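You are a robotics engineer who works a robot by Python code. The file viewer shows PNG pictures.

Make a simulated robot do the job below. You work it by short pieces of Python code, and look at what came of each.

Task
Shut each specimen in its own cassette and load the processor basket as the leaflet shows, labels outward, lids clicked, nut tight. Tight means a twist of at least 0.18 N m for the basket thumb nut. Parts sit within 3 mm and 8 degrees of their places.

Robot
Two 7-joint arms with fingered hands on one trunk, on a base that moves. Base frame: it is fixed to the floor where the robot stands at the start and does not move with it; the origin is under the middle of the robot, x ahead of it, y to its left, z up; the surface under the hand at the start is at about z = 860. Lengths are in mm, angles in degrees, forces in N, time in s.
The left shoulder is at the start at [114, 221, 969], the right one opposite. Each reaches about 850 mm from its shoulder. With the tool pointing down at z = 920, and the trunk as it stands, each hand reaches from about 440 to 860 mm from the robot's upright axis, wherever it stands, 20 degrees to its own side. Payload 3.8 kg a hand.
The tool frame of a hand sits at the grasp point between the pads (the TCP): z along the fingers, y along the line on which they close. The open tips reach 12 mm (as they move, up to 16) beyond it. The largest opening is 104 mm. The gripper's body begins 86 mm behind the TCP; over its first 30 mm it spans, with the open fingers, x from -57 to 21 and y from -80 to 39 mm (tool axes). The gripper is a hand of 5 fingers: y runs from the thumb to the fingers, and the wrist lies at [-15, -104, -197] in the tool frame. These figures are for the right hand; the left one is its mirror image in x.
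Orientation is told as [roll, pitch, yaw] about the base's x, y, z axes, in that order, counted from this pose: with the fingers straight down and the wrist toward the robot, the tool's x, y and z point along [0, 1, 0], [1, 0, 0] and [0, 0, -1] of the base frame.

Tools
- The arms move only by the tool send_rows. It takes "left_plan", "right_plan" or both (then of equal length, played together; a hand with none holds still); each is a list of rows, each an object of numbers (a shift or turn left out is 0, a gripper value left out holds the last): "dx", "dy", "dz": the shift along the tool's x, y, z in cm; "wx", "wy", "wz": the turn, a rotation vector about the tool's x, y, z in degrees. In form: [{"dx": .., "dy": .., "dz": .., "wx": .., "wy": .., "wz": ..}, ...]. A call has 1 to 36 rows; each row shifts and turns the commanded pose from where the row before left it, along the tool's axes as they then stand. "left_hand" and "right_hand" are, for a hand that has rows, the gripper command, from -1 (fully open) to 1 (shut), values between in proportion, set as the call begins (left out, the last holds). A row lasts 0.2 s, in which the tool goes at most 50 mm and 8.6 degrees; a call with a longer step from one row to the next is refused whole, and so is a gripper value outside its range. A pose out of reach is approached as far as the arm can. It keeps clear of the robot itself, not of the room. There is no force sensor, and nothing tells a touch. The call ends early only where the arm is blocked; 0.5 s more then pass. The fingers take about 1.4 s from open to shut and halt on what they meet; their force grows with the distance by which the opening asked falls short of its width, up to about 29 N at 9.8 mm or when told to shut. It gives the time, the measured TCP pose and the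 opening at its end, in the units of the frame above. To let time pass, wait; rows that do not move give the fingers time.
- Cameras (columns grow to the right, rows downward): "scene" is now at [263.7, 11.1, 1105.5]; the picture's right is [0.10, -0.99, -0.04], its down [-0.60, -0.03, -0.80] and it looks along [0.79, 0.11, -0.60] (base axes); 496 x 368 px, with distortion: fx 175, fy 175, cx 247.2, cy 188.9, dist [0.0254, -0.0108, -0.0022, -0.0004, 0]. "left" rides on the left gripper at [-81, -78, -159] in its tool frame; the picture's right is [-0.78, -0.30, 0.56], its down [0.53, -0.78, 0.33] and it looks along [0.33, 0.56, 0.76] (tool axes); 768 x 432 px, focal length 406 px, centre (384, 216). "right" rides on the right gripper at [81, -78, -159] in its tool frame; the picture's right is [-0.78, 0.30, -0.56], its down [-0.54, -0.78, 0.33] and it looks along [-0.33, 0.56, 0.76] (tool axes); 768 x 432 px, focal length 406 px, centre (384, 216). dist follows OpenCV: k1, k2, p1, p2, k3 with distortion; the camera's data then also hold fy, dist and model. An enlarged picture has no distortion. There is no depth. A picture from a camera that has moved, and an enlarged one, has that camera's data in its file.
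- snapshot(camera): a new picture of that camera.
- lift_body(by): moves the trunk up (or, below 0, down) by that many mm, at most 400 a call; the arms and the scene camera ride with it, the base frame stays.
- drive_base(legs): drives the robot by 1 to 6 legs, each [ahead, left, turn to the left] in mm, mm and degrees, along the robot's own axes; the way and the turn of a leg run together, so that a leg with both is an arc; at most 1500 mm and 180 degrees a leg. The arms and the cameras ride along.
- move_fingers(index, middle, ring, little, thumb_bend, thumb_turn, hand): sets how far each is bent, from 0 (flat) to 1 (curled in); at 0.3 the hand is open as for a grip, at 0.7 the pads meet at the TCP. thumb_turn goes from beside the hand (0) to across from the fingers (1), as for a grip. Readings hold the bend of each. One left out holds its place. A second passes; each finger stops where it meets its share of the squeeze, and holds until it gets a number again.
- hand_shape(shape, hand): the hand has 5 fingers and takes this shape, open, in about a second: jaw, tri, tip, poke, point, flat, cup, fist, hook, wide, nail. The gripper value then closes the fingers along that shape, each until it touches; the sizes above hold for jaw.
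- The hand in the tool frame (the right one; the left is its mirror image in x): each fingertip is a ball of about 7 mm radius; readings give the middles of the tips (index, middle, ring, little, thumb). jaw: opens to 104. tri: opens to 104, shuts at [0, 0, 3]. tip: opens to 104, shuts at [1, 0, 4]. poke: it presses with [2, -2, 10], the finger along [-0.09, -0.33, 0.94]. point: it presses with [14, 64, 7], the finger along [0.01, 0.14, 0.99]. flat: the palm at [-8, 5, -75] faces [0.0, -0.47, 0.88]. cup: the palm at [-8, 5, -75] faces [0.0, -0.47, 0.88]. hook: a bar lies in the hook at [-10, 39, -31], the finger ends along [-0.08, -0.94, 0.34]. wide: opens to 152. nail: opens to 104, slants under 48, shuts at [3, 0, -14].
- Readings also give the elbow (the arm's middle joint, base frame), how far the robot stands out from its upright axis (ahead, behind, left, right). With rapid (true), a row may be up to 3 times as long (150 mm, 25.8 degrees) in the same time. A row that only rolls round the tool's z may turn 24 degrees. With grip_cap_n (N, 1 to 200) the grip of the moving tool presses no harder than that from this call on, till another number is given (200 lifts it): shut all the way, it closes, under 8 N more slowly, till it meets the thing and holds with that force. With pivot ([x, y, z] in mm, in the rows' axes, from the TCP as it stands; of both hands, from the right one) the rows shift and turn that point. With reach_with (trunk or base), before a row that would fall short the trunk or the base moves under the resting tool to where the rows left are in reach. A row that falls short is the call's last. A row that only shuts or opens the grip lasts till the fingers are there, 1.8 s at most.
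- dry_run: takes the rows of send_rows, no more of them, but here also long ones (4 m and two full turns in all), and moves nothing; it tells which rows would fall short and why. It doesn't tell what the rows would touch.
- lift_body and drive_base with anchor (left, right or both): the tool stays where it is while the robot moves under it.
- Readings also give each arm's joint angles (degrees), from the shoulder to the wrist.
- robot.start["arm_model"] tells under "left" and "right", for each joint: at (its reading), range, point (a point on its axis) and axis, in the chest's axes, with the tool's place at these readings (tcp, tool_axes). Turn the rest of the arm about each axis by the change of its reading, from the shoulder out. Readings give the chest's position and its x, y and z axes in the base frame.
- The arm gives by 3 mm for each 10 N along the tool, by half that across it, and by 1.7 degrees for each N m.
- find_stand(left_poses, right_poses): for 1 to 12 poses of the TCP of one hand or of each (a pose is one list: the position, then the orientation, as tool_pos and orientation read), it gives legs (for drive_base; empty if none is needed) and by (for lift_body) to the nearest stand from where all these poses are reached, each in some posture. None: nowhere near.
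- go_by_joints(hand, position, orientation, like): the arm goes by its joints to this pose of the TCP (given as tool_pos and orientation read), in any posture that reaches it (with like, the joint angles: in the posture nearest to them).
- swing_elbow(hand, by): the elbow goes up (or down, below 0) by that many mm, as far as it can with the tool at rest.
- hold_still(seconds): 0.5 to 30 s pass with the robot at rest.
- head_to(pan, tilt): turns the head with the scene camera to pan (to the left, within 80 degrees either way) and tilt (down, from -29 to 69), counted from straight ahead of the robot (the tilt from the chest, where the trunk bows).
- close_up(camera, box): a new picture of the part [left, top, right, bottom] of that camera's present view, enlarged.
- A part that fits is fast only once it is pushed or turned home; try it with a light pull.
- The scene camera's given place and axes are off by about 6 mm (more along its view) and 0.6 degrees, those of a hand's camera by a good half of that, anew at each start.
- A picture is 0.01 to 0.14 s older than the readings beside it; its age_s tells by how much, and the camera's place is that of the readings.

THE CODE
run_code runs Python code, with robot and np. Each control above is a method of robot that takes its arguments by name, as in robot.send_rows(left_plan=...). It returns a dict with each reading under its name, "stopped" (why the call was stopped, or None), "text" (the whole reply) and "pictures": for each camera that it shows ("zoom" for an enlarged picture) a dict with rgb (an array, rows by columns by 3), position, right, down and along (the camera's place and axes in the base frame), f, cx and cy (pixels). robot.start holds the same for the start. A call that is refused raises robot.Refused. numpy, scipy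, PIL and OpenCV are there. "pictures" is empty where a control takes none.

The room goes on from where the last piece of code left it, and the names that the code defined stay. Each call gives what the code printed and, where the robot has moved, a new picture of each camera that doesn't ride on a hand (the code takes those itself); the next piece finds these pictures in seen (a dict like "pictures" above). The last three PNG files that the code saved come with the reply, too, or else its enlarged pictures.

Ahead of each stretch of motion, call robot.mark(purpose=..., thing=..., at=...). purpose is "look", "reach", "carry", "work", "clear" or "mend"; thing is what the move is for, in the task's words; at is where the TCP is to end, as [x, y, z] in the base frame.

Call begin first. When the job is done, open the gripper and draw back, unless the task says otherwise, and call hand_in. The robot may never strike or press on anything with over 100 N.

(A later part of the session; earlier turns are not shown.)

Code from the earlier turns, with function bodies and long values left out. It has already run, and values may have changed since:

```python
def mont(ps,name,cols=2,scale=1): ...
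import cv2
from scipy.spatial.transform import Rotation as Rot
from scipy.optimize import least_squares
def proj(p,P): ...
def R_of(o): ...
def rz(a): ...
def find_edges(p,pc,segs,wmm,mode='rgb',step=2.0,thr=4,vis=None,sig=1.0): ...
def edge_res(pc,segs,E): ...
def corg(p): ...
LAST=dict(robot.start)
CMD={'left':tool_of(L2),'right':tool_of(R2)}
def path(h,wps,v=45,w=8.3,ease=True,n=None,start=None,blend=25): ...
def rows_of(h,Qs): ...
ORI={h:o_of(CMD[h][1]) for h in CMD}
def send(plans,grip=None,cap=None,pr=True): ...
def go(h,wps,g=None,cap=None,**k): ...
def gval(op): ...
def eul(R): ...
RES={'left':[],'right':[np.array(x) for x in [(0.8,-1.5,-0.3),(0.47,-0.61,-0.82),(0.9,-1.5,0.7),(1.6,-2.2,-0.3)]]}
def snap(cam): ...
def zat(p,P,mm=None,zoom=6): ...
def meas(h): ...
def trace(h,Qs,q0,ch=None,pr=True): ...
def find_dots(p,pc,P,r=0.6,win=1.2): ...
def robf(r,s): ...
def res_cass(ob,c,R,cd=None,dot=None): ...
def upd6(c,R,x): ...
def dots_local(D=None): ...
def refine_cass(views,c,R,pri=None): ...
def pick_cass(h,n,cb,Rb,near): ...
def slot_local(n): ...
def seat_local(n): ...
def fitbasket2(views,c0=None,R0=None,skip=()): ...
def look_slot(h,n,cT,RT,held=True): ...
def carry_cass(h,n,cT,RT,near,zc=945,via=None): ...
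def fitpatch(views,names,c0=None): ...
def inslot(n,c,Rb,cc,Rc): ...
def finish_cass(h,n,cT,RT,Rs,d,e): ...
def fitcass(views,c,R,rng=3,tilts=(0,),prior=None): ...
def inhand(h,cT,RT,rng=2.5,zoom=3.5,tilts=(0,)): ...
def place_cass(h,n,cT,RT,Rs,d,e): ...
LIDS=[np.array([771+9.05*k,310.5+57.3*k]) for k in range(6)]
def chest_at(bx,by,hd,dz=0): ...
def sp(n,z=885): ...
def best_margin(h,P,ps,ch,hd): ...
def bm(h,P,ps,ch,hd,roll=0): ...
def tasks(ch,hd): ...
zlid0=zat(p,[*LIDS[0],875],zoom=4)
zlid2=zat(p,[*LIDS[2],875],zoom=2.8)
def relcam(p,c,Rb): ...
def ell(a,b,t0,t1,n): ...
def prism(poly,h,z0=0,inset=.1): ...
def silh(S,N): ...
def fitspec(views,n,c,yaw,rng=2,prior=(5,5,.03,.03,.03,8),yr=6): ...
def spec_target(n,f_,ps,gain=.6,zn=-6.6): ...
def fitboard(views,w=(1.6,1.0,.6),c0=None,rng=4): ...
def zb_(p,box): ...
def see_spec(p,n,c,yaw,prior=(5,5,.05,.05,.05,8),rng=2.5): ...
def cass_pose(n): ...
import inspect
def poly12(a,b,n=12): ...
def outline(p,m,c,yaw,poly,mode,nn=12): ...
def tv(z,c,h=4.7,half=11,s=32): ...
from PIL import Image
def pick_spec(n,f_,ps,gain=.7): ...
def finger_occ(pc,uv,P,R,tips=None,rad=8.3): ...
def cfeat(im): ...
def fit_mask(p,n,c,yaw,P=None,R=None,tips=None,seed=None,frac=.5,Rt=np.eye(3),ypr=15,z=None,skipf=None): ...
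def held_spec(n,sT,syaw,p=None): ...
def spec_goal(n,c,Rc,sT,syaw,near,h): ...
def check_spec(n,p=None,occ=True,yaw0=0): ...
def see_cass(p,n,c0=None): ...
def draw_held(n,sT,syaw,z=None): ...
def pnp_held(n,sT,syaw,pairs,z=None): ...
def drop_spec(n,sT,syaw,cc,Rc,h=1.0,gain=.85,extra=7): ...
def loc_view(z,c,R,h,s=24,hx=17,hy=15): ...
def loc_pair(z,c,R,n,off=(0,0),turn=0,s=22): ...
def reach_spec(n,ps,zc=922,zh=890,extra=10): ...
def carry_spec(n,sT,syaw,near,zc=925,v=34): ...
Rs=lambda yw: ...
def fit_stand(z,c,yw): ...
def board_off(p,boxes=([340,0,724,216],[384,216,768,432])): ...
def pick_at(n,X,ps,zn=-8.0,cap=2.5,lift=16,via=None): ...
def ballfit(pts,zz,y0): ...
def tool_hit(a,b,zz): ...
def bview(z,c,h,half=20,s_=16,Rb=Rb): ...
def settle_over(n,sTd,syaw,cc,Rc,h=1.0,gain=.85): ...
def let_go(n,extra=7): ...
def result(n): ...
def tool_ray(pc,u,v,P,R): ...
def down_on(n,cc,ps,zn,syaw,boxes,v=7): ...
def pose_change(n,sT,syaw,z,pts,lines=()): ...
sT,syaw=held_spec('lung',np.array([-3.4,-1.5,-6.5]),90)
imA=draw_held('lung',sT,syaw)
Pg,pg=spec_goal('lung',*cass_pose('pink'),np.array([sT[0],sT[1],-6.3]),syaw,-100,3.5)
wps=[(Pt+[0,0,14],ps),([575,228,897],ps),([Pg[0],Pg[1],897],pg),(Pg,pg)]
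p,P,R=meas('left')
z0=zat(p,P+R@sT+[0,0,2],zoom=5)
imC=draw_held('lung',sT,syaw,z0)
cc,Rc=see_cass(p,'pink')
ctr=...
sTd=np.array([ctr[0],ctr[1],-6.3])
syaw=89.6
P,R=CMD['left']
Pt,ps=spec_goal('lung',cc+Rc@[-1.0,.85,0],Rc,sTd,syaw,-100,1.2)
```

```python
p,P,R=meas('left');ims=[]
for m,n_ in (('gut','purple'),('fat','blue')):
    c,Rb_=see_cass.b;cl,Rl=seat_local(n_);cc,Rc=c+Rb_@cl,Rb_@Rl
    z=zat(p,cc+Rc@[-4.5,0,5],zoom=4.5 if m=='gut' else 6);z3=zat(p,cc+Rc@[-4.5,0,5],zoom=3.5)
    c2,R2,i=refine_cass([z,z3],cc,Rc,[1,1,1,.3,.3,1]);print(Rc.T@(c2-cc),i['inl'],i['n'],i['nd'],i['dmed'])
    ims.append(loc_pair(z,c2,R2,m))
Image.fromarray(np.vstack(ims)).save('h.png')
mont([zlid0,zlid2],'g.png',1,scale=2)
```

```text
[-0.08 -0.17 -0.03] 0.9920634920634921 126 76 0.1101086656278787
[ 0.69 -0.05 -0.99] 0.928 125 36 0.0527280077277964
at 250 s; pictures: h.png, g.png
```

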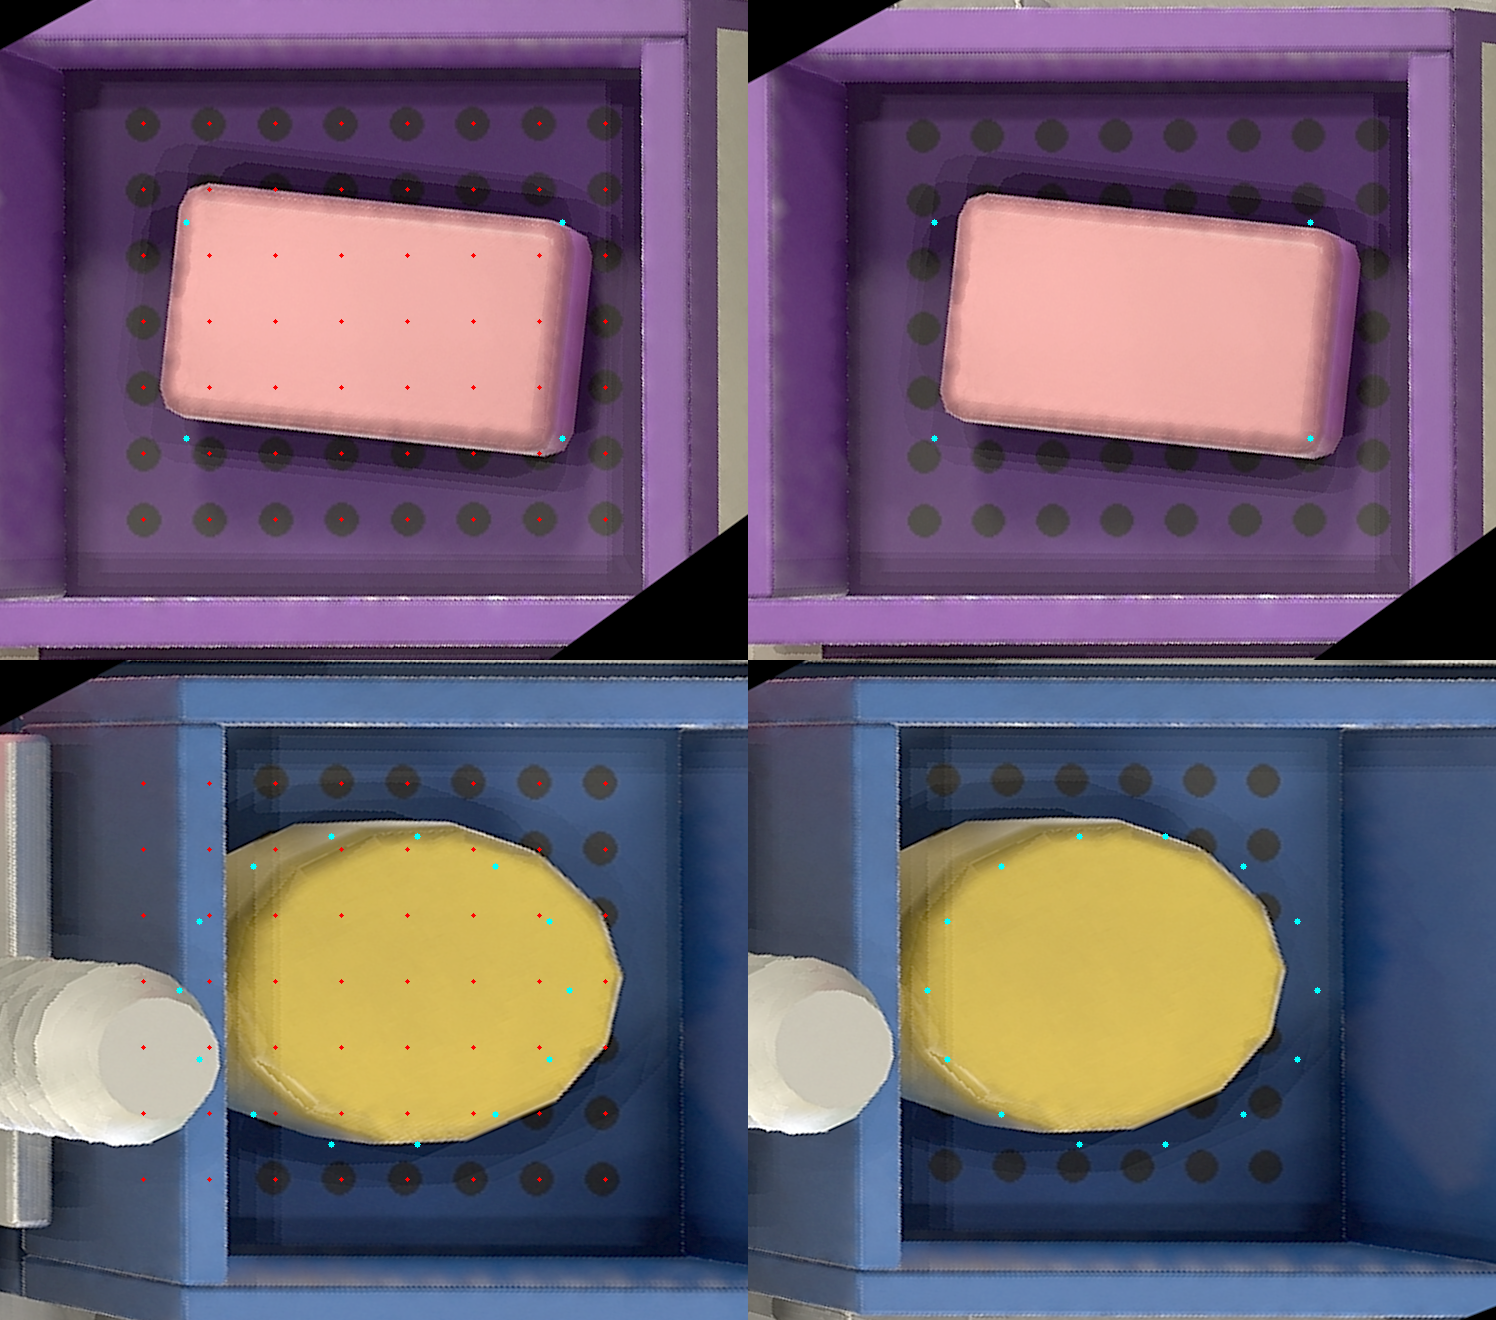

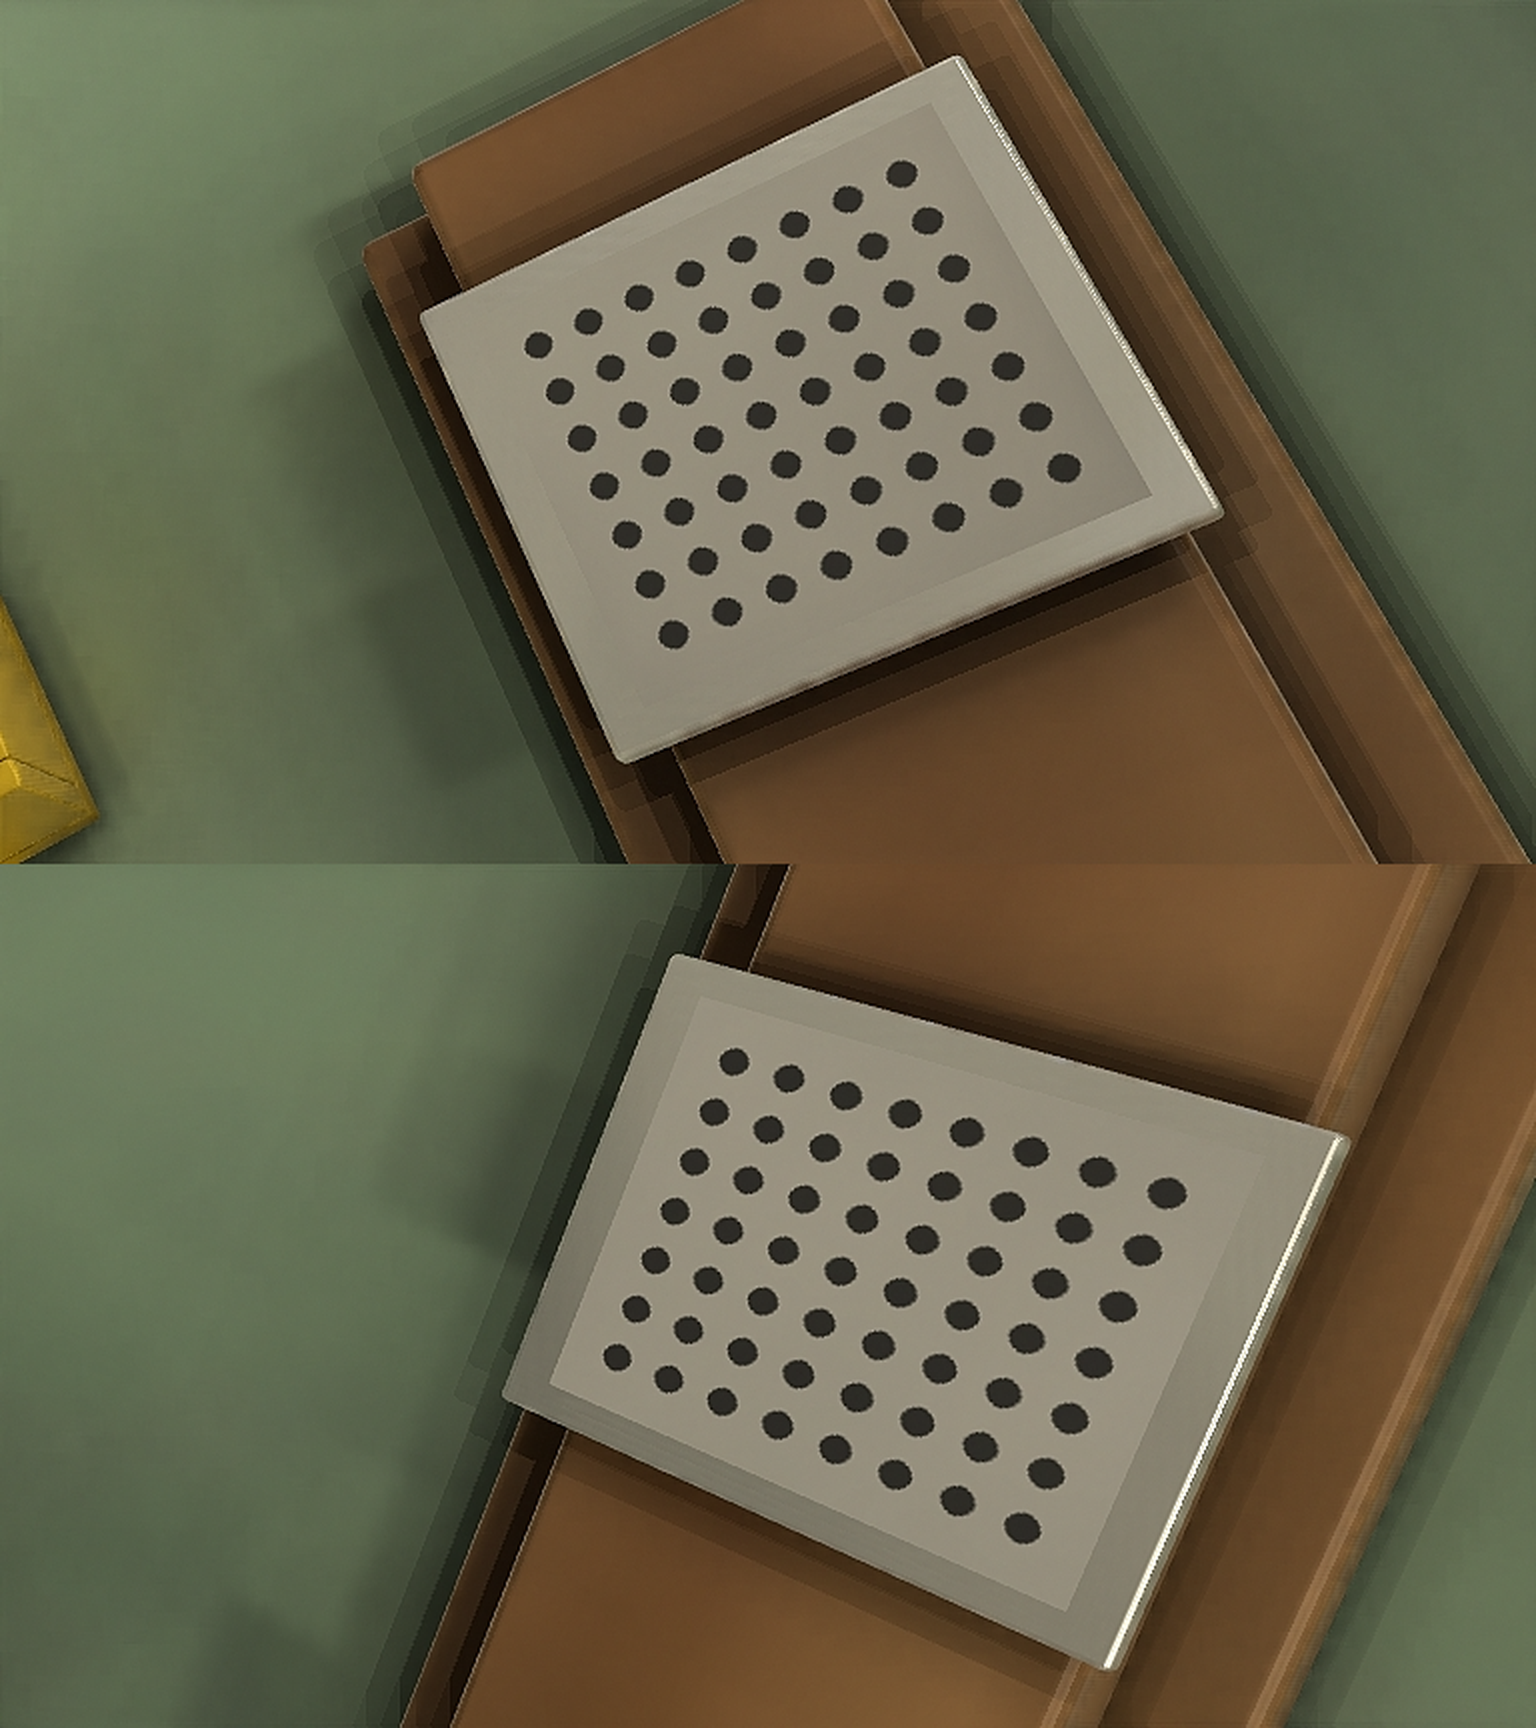

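```python
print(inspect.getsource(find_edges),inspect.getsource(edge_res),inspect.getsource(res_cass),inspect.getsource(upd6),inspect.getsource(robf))
print(dots_local()[:9],LIDS)
LD=np.array([[3*(i-3.5),3*(j-3),0.] for i in range(8) for j in range(7)])
def lid_from_corners(z,uvs,c0,yaw0):
    pc=corg(z);C=np.array([[10.5,9,0],[-10.5,9,0],[-10.5,-9,0],[10.5,-9,0.]]);uvs=np.array(uvs,float)
    u0=proj(pc,C@rz(yaw0).T+c0);u0+=uvs.mean(0)-u0.mean(0);idx=[np.linalg.norm(uvs-a,axis=1).argmin() for a in u0]
    so=least_squares(lambda x:np.r_[(proj(pc,C@upd6(c0,rz(yaw0),x)[1].T+upd6(c0,rz(yaw0),x)[0])-uvs[idx]).ravel(),x[3:5]/2],np.zeros(6));c,R=upd6(c0,rz(yaw0),so.x)
    for win in (1.2,.6):
        D=find_dots(z,pc,LD@R.T+c,r=.75,win=win);k=D[:,0].astype(int)
        f=lambda x:(proj(pc,LD[k]@upd6(c,R,x)[1].T+upd6(c,R,x)[0])-D[:,1:3]).ravel()
        so=least_squares(f,np.zeros(6));c,R=upd6(c,R,so.x)
    print(len(D),'rms px',np.std(so.fun),c,eul(R),np.sqrt(np.diag(np.linalg.inv(so.jac.T@so.jac)))*np.std(so.fun));return c,R
l0=lid_from_corners(zlid0,np.array([(538,345),(902,174),(1064,468),(674,635)])/2,np.array([771,310.5,877.]),-9)
l2=lid_from_corners(zlid2,(np.array([(734,1062),(1167,1193),(1022,1528),(617,1357)])-[0,864])/2,np.array([789,425,877.]),-9)
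mont([bview(zlid0,l0[0],0,half=22,Rb=l0[1]),bview(zlid2,l2[0],0,half=22,Rb=l2[1]),bview(zlid0,l0[0],-4.5,half=22,Rb=l0[1]),bview(zlid2,l2[0],-4.5,half=22,Rb=l2[1])],'g.png')
for z,l in ((zlid0,l0),(zlid2,l2)): print(l[1].T@(corg(z)['position']-l[0]))
```

```text
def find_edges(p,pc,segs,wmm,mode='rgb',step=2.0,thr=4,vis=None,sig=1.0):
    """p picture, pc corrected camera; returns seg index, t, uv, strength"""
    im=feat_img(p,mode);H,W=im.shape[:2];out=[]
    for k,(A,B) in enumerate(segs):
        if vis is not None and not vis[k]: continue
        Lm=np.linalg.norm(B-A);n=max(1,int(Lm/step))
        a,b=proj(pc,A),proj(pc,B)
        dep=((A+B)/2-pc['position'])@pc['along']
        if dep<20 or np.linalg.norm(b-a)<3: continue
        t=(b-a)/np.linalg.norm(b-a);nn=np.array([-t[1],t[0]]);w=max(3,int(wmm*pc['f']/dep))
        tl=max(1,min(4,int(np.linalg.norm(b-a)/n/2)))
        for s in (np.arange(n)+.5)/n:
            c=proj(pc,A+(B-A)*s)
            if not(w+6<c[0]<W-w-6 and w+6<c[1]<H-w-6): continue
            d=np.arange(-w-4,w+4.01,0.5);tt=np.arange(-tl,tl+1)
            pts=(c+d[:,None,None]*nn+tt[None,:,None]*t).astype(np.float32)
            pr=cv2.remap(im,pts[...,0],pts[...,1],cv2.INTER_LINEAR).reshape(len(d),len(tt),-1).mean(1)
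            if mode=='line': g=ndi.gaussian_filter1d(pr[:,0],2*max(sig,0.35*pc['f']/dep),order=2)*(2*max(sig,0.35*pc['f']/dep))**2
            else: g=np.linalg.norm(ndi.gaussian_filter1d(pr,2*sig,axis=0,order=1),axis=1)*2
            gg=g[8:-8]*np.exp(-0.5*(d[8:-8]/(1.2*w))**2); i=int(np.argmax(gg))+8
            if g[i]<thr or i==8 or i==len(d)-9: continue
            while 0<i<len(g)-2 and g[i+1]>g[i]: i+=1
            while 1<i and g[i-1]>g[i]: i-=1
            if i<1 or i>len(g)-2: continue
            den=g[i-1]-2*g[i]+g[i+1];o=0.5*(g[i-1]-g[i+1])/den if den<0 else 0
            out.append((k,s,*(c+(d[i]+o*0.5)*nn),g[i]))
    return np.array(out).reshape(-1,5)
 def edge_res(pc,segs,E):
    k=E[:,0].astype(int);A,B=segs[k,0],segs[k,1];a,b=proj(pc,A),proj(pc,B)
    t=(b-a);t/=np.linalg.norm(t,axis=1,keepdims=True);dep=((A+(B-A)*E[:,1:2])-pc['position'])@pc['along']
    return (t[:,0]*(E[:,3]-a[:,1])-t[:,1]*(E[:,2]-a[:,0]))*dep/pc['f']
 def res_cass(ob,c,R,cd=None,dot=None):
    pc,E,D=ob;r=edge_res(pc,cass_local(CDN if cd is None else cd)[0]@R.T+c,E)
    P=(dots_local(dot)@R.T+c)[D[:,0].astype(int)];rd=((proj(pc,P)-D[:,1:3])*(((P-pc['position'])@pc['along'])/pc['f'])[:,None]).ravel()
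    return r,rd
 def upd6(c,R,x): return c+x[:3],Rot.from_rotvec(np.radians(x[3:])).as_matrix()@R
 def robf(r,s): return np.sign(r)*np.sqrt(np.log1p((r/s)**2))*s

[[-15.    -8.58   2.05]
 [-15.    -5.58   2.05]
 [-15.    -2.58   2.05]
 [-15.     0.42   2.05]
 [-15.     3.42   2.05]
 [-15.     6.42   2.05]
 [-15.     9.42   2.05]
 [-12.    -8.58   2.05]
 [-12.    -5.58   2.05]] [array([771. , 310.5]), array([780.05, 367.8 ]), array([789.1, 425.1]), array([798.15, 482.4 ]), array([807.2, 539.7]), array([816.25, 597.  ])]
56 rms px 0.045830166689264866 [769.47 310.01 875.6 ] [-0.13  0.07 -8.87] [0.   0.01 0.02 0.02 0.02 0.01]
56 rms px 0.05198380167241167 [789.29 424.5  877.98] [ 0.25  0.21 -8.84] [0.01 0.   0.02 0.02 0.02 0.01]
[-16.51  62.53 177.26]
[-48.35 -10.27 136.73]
at 250 s; pictures: g.png
```

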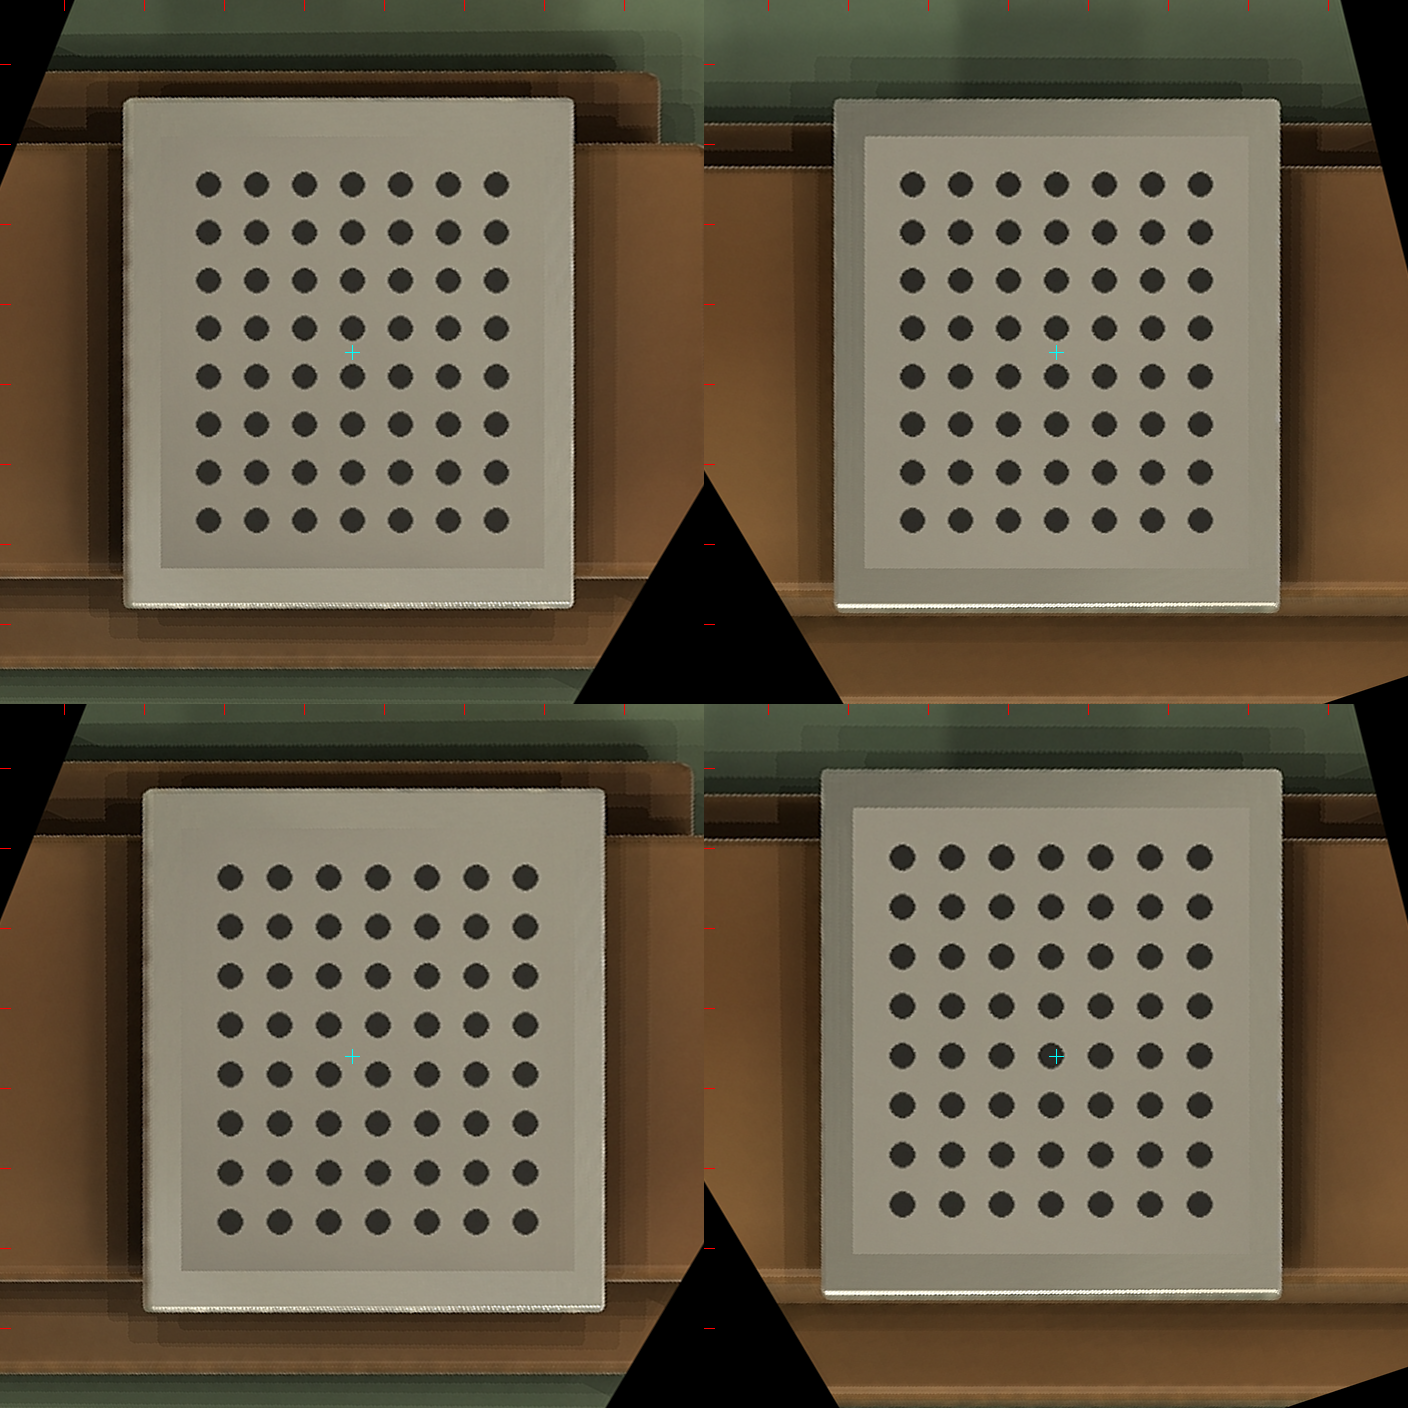

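```python
def lid_goal(n,near,c=None,Rc=None,h=0):
    if c is None: c,Rc=cass_pose(n)
    ps=eul(Rc)[2]-90;ps+=180*round((near-ps)/180);return c+Rc@[-4.5,0,13.5+h],ps
q=np.array(LAST['left_joint angles']);st=(CMD['left'][0].copy(),ORI['left'].copy())
plan=[(0,'pink',-100),(1,'green',-100),(2,'orange',-40),(3,'yellow',-40),(4,'purple',-160),(5,'blue',-160)]
for k,n_,near in plan:
    X=np.array([*LIDS[k],877.]);G,pg=lid_goal(n_,near)
    w1=[([*st[0][:2],920],st[1][2]),([*X[:2],920],-99.),([*X[:2],868],-99.)];Q1=path('left',w1,blend=14,v=40,start=st)
    o1,m1=trace('left',Q1,q,pr=False)
    w2=[([*X[:2],920],-99.),([*G[:2],920],pg),([*G[:2],875],pg)];Q2=path('left',w2,blend=14,v=35,start=(Q1[-1][:3],Q1[-1][3:]))
    o2,m2=trace('left',Q2,o1[-1],pr=False);o2=np.array(o2)
    print(k,n_,round(pg),'margins',min(m1),min(m2),'pick',np.round(o1[-1]),'place',np.round(o2[-1]),'min|j6|',round(np.abs(o2[:,5]).min()),'max step',round(np.abs(np.diff(o2,axis=0)).max()))
    q=o2[-1];st=(Q2[-1][:3],Q2[-1][3:])
s=snap('scene');mont([zb_(s,[0,60,250,245])],'g.png',1,scale=2)
```

```text
0 pink -100 margins 36 35 pick [ 60.  53. -67.  70. 108. -61. -67.] place [ 54.  40. -71. 106.  67. -54. -12.] min|j6| 54 max step 7
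1 green -100 margins 35 20 pick [ 48.  56. -49.  69. 103. -68. -72.] place [ 43.  39. -68. 121.  51. -60.   1.] min|j6| 59 max step 8
2 orange -40 margins 19 14 pick [ 43.  59. -42.  66. 105. -72. -79.] place [ 37.  38. -65. 125.  14. -83.  62.] min|j6| 50 max step 16
3 yellow -40 margins 13 14 pick [ 43.  63. -42.  61. 109. -75. -87.] place [ 41.  21. -73. 116.   9. -90.  67.] min|j6| 48 max step 14
4 purple -160 margins 13 32 pick [ 45.  64. -44.  52. 112. -80. -95.] place [ 56.  34. -71.  99.  95. -79. -74.] min|j6| 79 max step 9
5 blue -160 margins 27 26 pick [  49.   62.  -43.   37.  110.  -87. -105.] place [ 63.  18. -73.  75.  97. -80. -80.] min|j6| 80 max step 11
at 250 s; pictures: g.png
```

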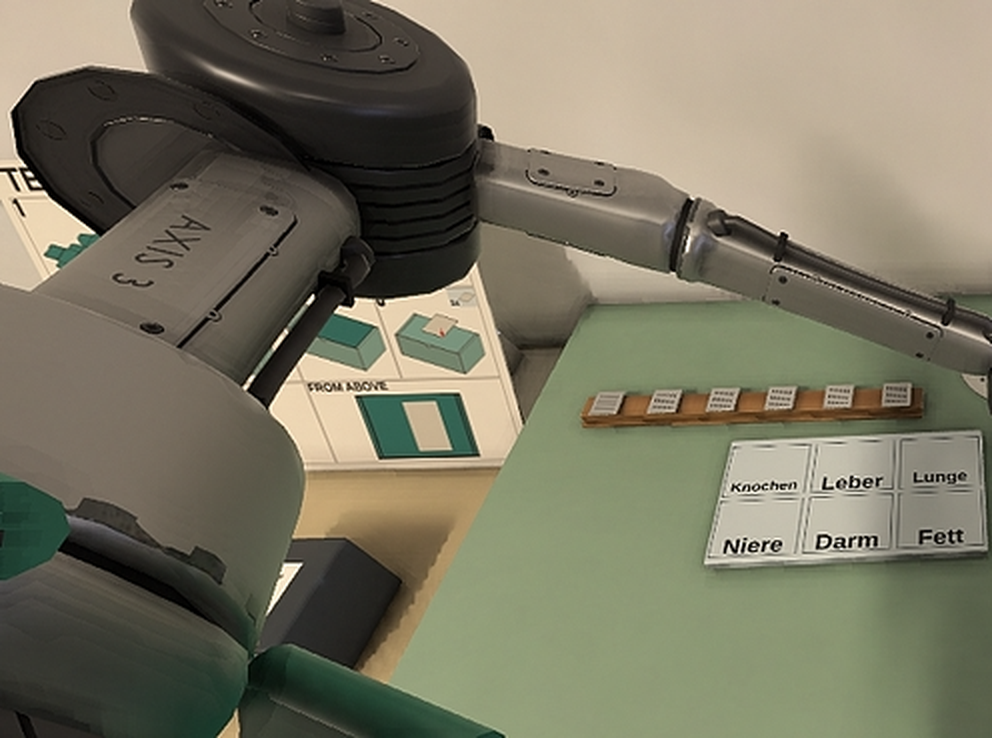

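```python
LS=np.array([[[15.9,13.,0],[15.9,-13,0]],[[-15.9,13,0],[-15.9,-13,0]],[[15,13.95,0],[-15,13.95,0]],[[15,-13.95,0],[-15,-13.95,0]]])
def blobs(z,pc,c,R,occ=None):
    """dark round dots near the plane of a lid; returns their picture places"""
    g=np.asarray(z['rgb']).astype(np.float32).mean(-1);s=pc['f']/((c-pc['position'])@pc['along']);a=np.log(g+8)
    d=cv2.GaussianBlur(a,(0,0),1.2*s)-cv2.GaussianBlur(a,(0,0),.42*s);mx=cv2.dilate(d,np.ones((int(1.6*s)|1,)*2,np.uint8))
    yy,xx=np.nonzero((d==mx)&(d>.2));H,Wd=g.shape;out=[]
    for u,v in zip(xx,yy):
        m=int(1.25*s)+1
        if not(m<u<Wd-m-1 and m<v<H-m-1): continue
        w=g[v-m:v+m+1,u-m:u+m+1];bg=np.percentile(w,75);lo=g[v,u]
        if bg<1.8*lo+4: continue
        M=(w<(bg+lo)/2).astype(np.uint8);k,lab=cv2.connectedComponents(M);M=lab==lab[m,m]
        if lab[m,m]==0 or M[0].any() or M[-1].any() or M[:,0].any() or M[:,-1].any(): continue
        ar=M.sum()/(s*s)
        if not .7<ar<2.3: continue
        M2=cv2.dilate(M.astype(np.uint8),np.ones((3,3),np.uint8))>0;wt=np.clip((bg-w)/(bg-lo),0,1)*M2;y_,x_=np.mgrid[-m:m+1,-m:m+1]
        out.append((u+(wt*x_).sum()/wt.sum(),v+(wt*y_).sum()/wt.sum(),ar))
    return np.array(out).reshape(-1,3)
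def fit_lid(p,c,R,zoom=4.2,rng=5,pr=True,z=None,tilts=(0,)):
    c=np.array(c,float);z=zat(p,c,zoom=zoom) if z is None else z;pc=corg(z);B=blobs(z,pc,c,R);s=pc['f']/((c-pc['position'])@pc['along'])
    from scipy.spatial import cKDTree
    B=B[np.linalg.norm(B[:,:2]-proj(pc,c),axis=1)<(14+rng)*s];B=B[B[:,2]>.8*np.median(B[:,2])];T=cKDTree(B[:,:2]);cand=[]
    for tx in tilts:
     for ty in tilts:
      for yw in np.arange(-6,6.1,2):
        R1=R@Rot.from_rotvec(np.radians([tx,ty,0])).as_matrix()@rz(yw)
        for dx in np.arange(-rng,rng+.1,.5):
            for dy_ in np.arange(-rng,rng+.1,.5):
                d,_=T.query(proj(pc,(LD+[dx,dy_,0])@R1.T+c));cand.append((np.exp(-(d/s/.6)**2).sum(),dx,dy_,R1))
    cand.sort(key=lambda t:-t[0]);sol=[]
    _,dx,dy_,R1=cand[0];c1=c+R1@[dx,dy_,0]
    def refine(c1,R1):
        for tol in (1.1,.7,.3):
            d,j=T.query(proj(pc,LD@R1.T+c1));k=np.where(d<tol*s)[0]
            if len(k)<8: return None
            f=lambda x:np.r_[robf((proj(pc,LD[k]@upd6(c1,R1,x)[1].T+upd6(c1,R1,x)[0])-B[j[k],:2]).ravel(),.5 if tol<1 else 5),x/60]
            so=least_squares(f,np.zeros(6));c1,R1=upd6(c1,R1,so.x)
        rms=np.std(so.fun[:-6]);return c1,R1,len(k),rms,np.sqrt(np.diag(np.linalg.inv(so.jac.T@so.jac)))*max(rms,.05)
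    c1,R1=refine(c1,R1)[:2]
    for a in (-2,-1,0,1,2):
        for b in (-2,-1,0,1,2):
            c2=c1+R1@[3*a,3*b,0];d,j=T.query(proj(pc,LD@R1.T+c2));nd=(d<.4*s).sum()
            E=find_edges(z,pc,LS@R1.T+c2,.9,'rgb',step=1.5,thr=5);ne=(np.abs(edge_res(pc,LS@R1.T+c2,E))<.45).sum() if len(E) else 0
            sol.append((nd+.3*ne,nd,ne,c2))
    sol.sort(key=lambda t:-t[0]);c1,R1,nd,rms,sd=refine(sol[0][3],R1)
    im=np.ascontiguousarray(np.asarray(z['rgb']).astype(np.uint8)).copy()
    cv2.polylines(im,[(proj(pc,np.array([[16,14,0],[-16,14,0],[-16,-14,0],[16,-14,0.]])@R1.T+c1)*16).astype(np.int32)],True,(0,255,255),1,cv2.LINE_AA,4)
    for u in proj(pc,LD@R1.T+c1): cv2.circle(im,tuple(int(round(v)) for v in u),1,(255,0,0),-1)
    if pr: print('lid: dots',nd,'of',len(B),'rms',round(rms,2),'sd',np.round(sd,2),'scores',[(t[1],t[2]) for t in sol[:3]])
    fit_lid.im=im;fit_lid.z=z;return c1,R1
c_,R_=fit_lid(None,np.array([789,425,877.]),rz(-9),z=zlid2);print(c_,eul(R_))
def reach_lid(k,zh=884):
    P0=CMD['left'][0];ps=-98.9;X=np.array([*LIDS[k],877.]);Pt=X-R_of([0,0,ps])@[-3.2,-.5,-10]
    wps=[([P0[0],P0[1],920],ORI['left'][2]),([Pt[0],Pt[1],920],ps),([Pt[0],Pt[1],zh],ps)]
    r=robot.dry_run(left_plan=rows_of('left',path('left',wps,blend=16,v=42)));t=r['text'].split('\n')[0];print(t);assert 'every row is in reach' in t
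    robot.mark(purpose='reach',thing='cassette lid',at=[round(float(x)) for x in Pt])
    go('left',wps,g=gval(38),cap=5,blend=16,v=42)
    L,P,R=meas('left');c,Rl=fit_lid(L,X-np.mean(RES['left'][-2:],0),rz(-8.9));print('lid at',c,eul(Rl),'res',np.mean(RES['left'][-2:],0));return L,c,Rl
L,c,Rl=reach_lid(0)
mont([fit_lid.im,L],'g.png')
```

```text
lid: dots 39 of 39 rms 0.03 sd [0.01 0.   0.02 0.03 0.03 0.01] scores [(np.int64(39), np.int64(72)), (np.int64(39), np.int64(39)), (np.int64(39), np.int64(38))]
[789.32 424.5  877.89] [ 0.24  0.14 -8.85]
every row is in reach
t=252.6 left pos [774.0, 309.6, 882.8] ori [-0.2, 0.0, -99.2] open 37.8 tips [-1.1, 25.1, -12.6] [-2.1, -26.8, -15.8] q [84.9, 54.8, -102.9, 69.8, 130.1, -52.4, -72.9]
lid: dots 56 of 56 rms 0.02 sd [0.01 0.01 0.02 0.02 0.02 0.01] scores [(np.int64(56), np.int64(52)), (np.int64(48), np.int64(41)), (np.int64(49), np.int64(32))]
lid at [769.97 310.51 878.2 ] [ 0.03 -0.16 -8.72] res [ 0.04  0.67 -1.39]
at 253 s; pictures: scene, g.png
```

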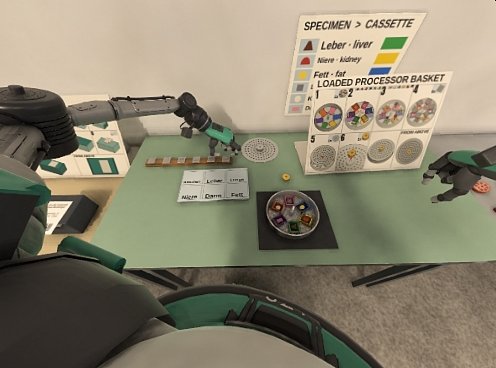

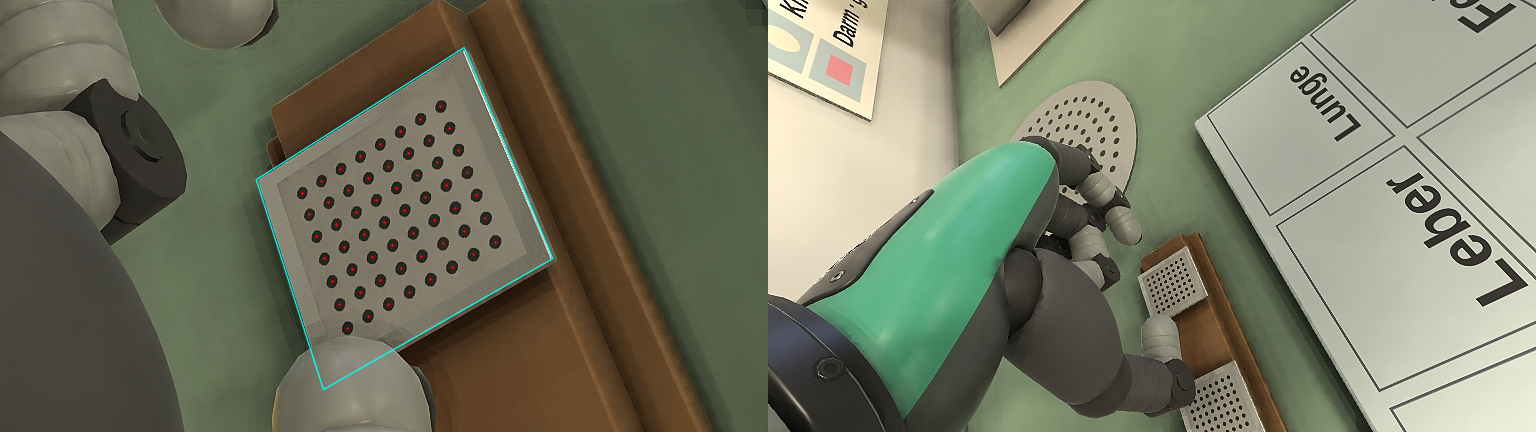

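```python
LIDT=np.array([-2.7,-.6,-10.1])
def lid_in_tool(lT,lR,p=None,**k):
    if p is None: p,P,R=meas('left')
    P,R=CMD['left'];c,Rl=fit_lid(p,P+R@lT,R@lR,**k);lT2,lR2=R.T@(c-P),R.T@Rl
    e=eul(rz(-ORI['left'][2]-90)@Rl);print('lid in tool',lT2,'tilt/turn',e);lid_in_tool.p=p;return lT2,lR2
LR0=R_of([0,0,-90.]).T
ps=eul(Rl)[2]-90;Pt=c-R_of([0,0,ps])@LIDT
go('left',[(Pt,ps)],v=7)
lT,lR=lid_in_tool(LIDT,LR0)
mont([fit_lid.im],'g.png',1,scale=1.6)
```

```text
t=253.8 left pos [772.8, 310.3, 866.1] ori [-0.1, 0.2, -98.5] open 37.8 tips [-1.1, 25.1, -12.6] [-2.1, -26.8, -15.8] q [82.9, 54.3, -102.5, 69.1, 130.1, -50.8, -73.6]
lid: dots 56 of 56 rms 0.03 sd [0.01 0.01 0.02 0.01 0.01 0.01] scores [(np.int64(56), np.int64(50)), (np.int64(48), np.int64(47)), (np.int64(49), np.int64(36))]
lid in tool [-2.7   0.19 -9.77] tilt/turn [-0.02 -0.13 -0.4 ]
at 254 s; pictures: scene, g.png
```

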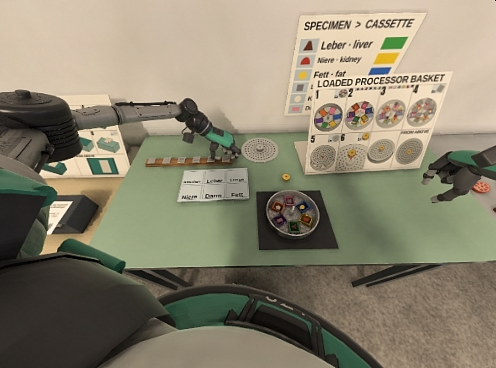

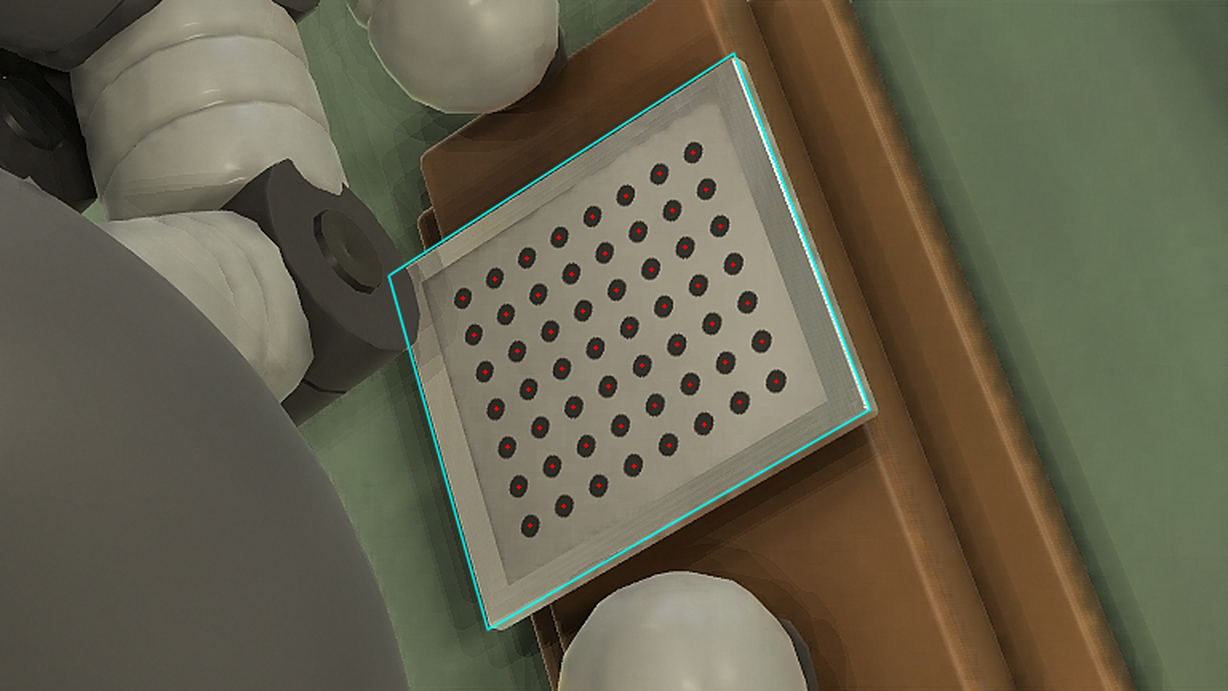

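```python
P,R=CMD['left'];Pt=P+R@[0,.3,.6]
q=np.r_[Pt,0,0,ps];send({'left':[q]*5},{'left':1},cap=5)
lT,lR=lid_in_tool(lT,lR);imA=fit_lid.im
robot.mark(purpose='carry',thing='cassette lid',at=[round(float(x)) for x in lid_goal('pink',-100)[0]-[0,0,9]])
go('left',[(Pt+[0,0,12],ps)],v=8)
lT,lR=lid_in_tool(lT,lR,tilts=(-8,0,8))
mont([imA,fit_lid.im],'g.png')
```

```text
t=255.9 left pos [772.8, 310.1, 867.2] ori [0.0, 0.2, -98.6] open 20.8 tips [-2.3, 17.1, -12.6] [-2.2, -20.2, -15.0] q [82.9, 54.3, -102.4, 69.0, 130.1, -50.9, -73.6]
lid: dots 51 of 51 rms 0.04 sd [0.01 0.01 0.02 0.02 0.02 0.01] scores [(np.int64(51), np.int64(52)), (np.int64(48), np.int64(38)), (np.int64(44), np.int64(34))]
lid in tool [-3.33 -1.36 -9.47] tilt/turn [-1.43 -0.07 -0.32]
t=256.8 left pos [771.2, 310.8, 878.5] ori [0.0, 0.2, -98.6] open 11.6 tips [-2.6, 12.1, -14.4] [-3.0, -15.2, -14.7] q [84.1, 55.3, -102.2, 70.8, 129.2, -51.5, -72.1]
lid: dots 30 of 30 rms 0.05 sd [0.01 0.02 0.04 0.03 0.03 0.01] scores [(np.int64(30), np.int64(33)), (np.int64(30), np.int64(31)), (np.int64(30), np.int64(26))]
lid in tool [-3.95 -4.91  1.61] tilt/turn [-0.06 -0.16  2.52]
at 257 s; pictures: scene, g.png
```

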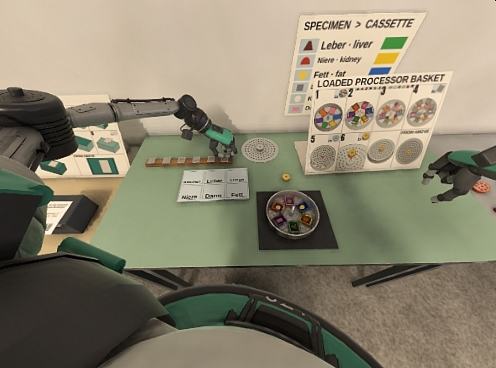

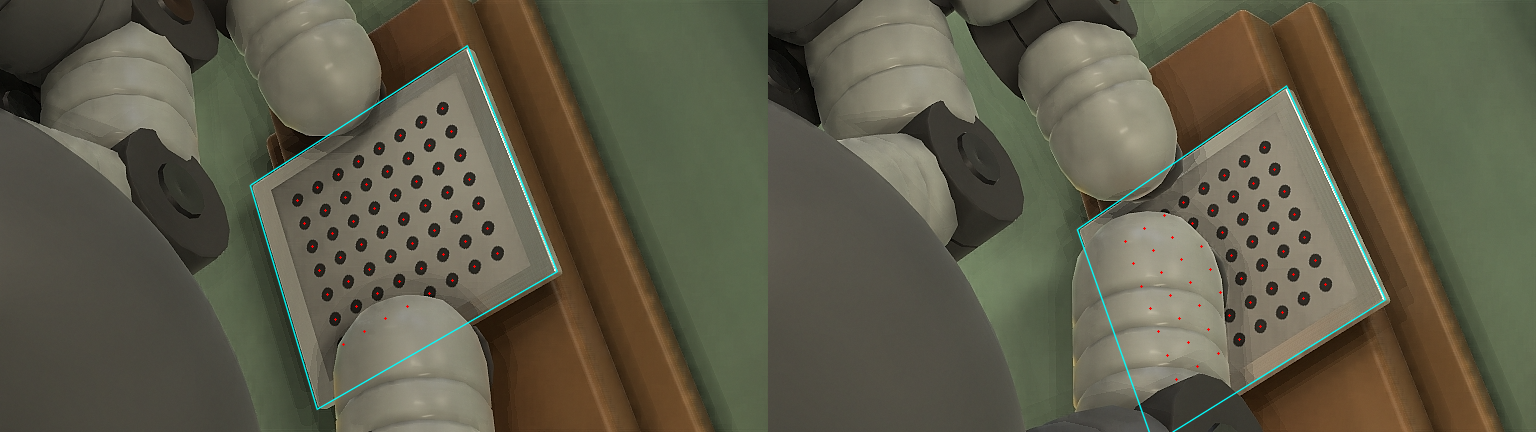

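```python
P,R=CMD['left'];c=P+R@lT;Rl=R@lR
LIDT=np.array([-2.8,-1.0,-11.7])
ps=eul(Rl)[2]-90;Pt=c-R_of([0,0,ps])@LIDT
robot.mark(purpose='mend',thing='cassette lid',at=[round(float(x)) for x in Pt])
q0=np.r_[P,ORI['left']];q1=np.r_[Pt[:2],P[2],0,0,ps]
send({'left':[(q0+q1)/2,q1,q1]+path('left',[(Pt,ps)],v=6,start=(q1[:3],q1[3:]))},{'left':gval(37)},cap=5)
lT,lR=lid_in_tool(LIDT,LR0)
mont([fit_lid.im],'g.png',1,scale=1.6)
```

```text
t=258.7 left pos [773.7, 313.7, 865.4] ori [-0.3, 0.1, -95.9] open 37.4 tips [-2.3, 26.0, -14.5] [-2.4, -26.4, -15.0] q [82.4, 55.6, -102.0, 70.8, 128.8, -49.1, -70.8]
lid: dots 56 of 56 rms 0.03 sd [0.01 0.01 0.02 0.01 0.01 0.01] scores [(np.int64(56), np.int64(51)), (np.int64(48), np.int64(37)), (np.int64(49), np.int64(32))]
lid in tool [ -3.88  -1.82 -11.18] tilt/turn [-0.01 -0.21  0.  ]
at 259 s; pictures: scene, g.png
```

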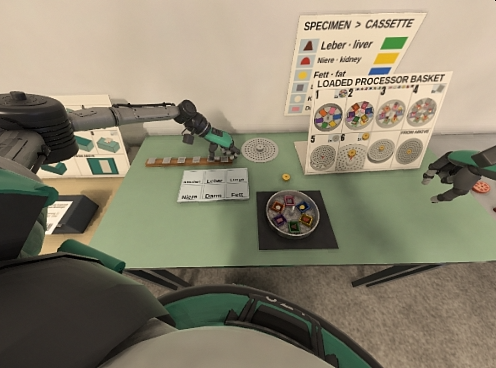

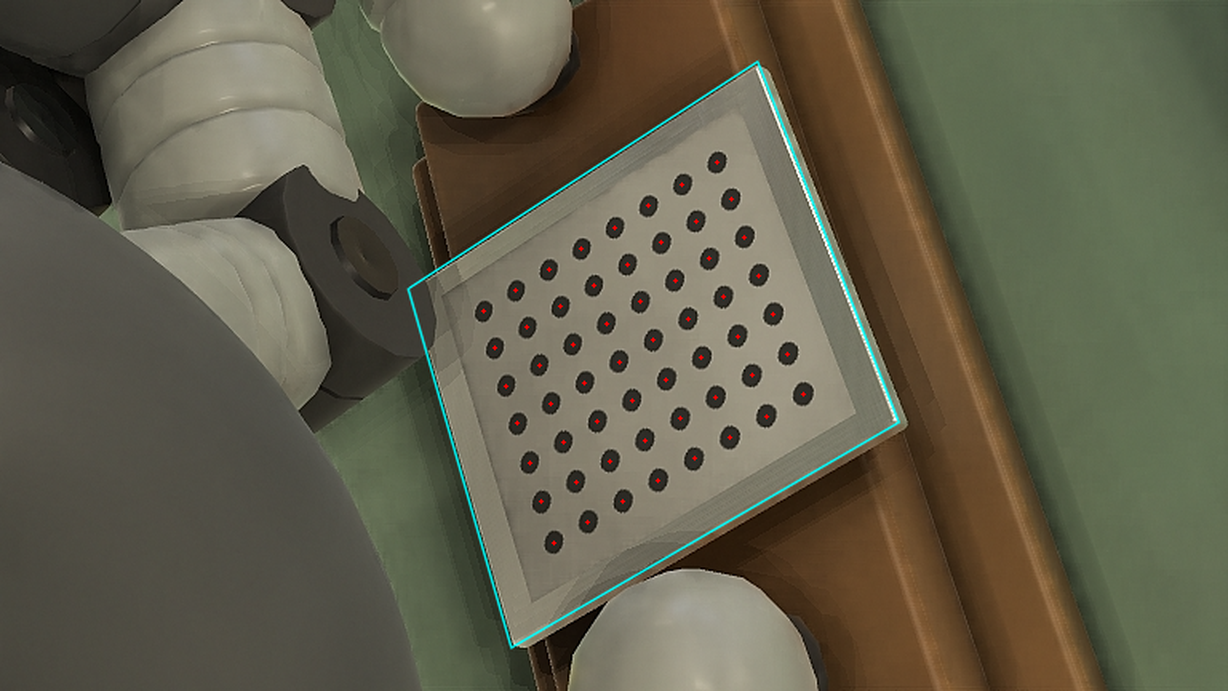

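```python
P,R=CMD['left'];Pt=P+R@[-.8,-.4,1.2]
q=np.r_[Pt,0,0,ps];send({'left':[q]*5},{'left':1},cap=5)
lT,lR=lid_in_tool(lT,lR);imA=fit_lid.im;lTa=lT.copy()
if lT[2]<-10.8:
    robot.mark(purpose='carry',thing='cassette lid',at=[round(float(x)) for x in lid_goal('pink',-100)[0]-[0,0,9]])
    go('left',[(Pt+[0,0,12],ps)],v=8)
    lT,lR=lid_in_tool(lT,lR,tilts=(-8,0,8))
mont([imA,fit_lid.im],'g.png')
```

```text
t=260.2 left pos [772.3, 314.0, 863.9] ori [-0.2, 0.1, -95.9] open 22.6 tips [-2.7, 17.1, -14.2] [-2.5, -20.2, -15.2] q [82.3, 55.8, -102.0, 71.0, 128.6, -48.9, -70.8]
lid: dots 52 of 52 rms 0.04 sd [0.01 0.01 0.02 0.02 0.01 0.01] scores [(np.int64(52), np.int64(49)), (np.int64(48), np.int64(34)), (np.int64(44), np.int64(38))]
lid in tool [ -3.6   -1.13 -11.2 ] tilt/turn [-0.11 -0.03 -0.41]
t=261.1 left pos [772.9, 315.7, 875.8] ori [-0.2, 0.1, -95.9] open 21.0 tips [-3.1, 15.9, -14.5] [-2.3, -18.8, -15.5] q [85.0, 56.4, -104.1, 72.1, 129.5, -49.2, -70.2]
lid: dots 50 of 50 rms 0.04 sd [0.01 0.01 0.02 0.02 0.01 0.01] scores [(np.int64(50), np.int64(51)), (np.int64(47), np.int64(35)), (np.int64(42), np.int64(34))]
lid in tool [ -3.55  -1.73 -10.68] tilt/turn [ 0.48  0.51 -0.89]
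at 261 s; pictures: scene, g.png
```

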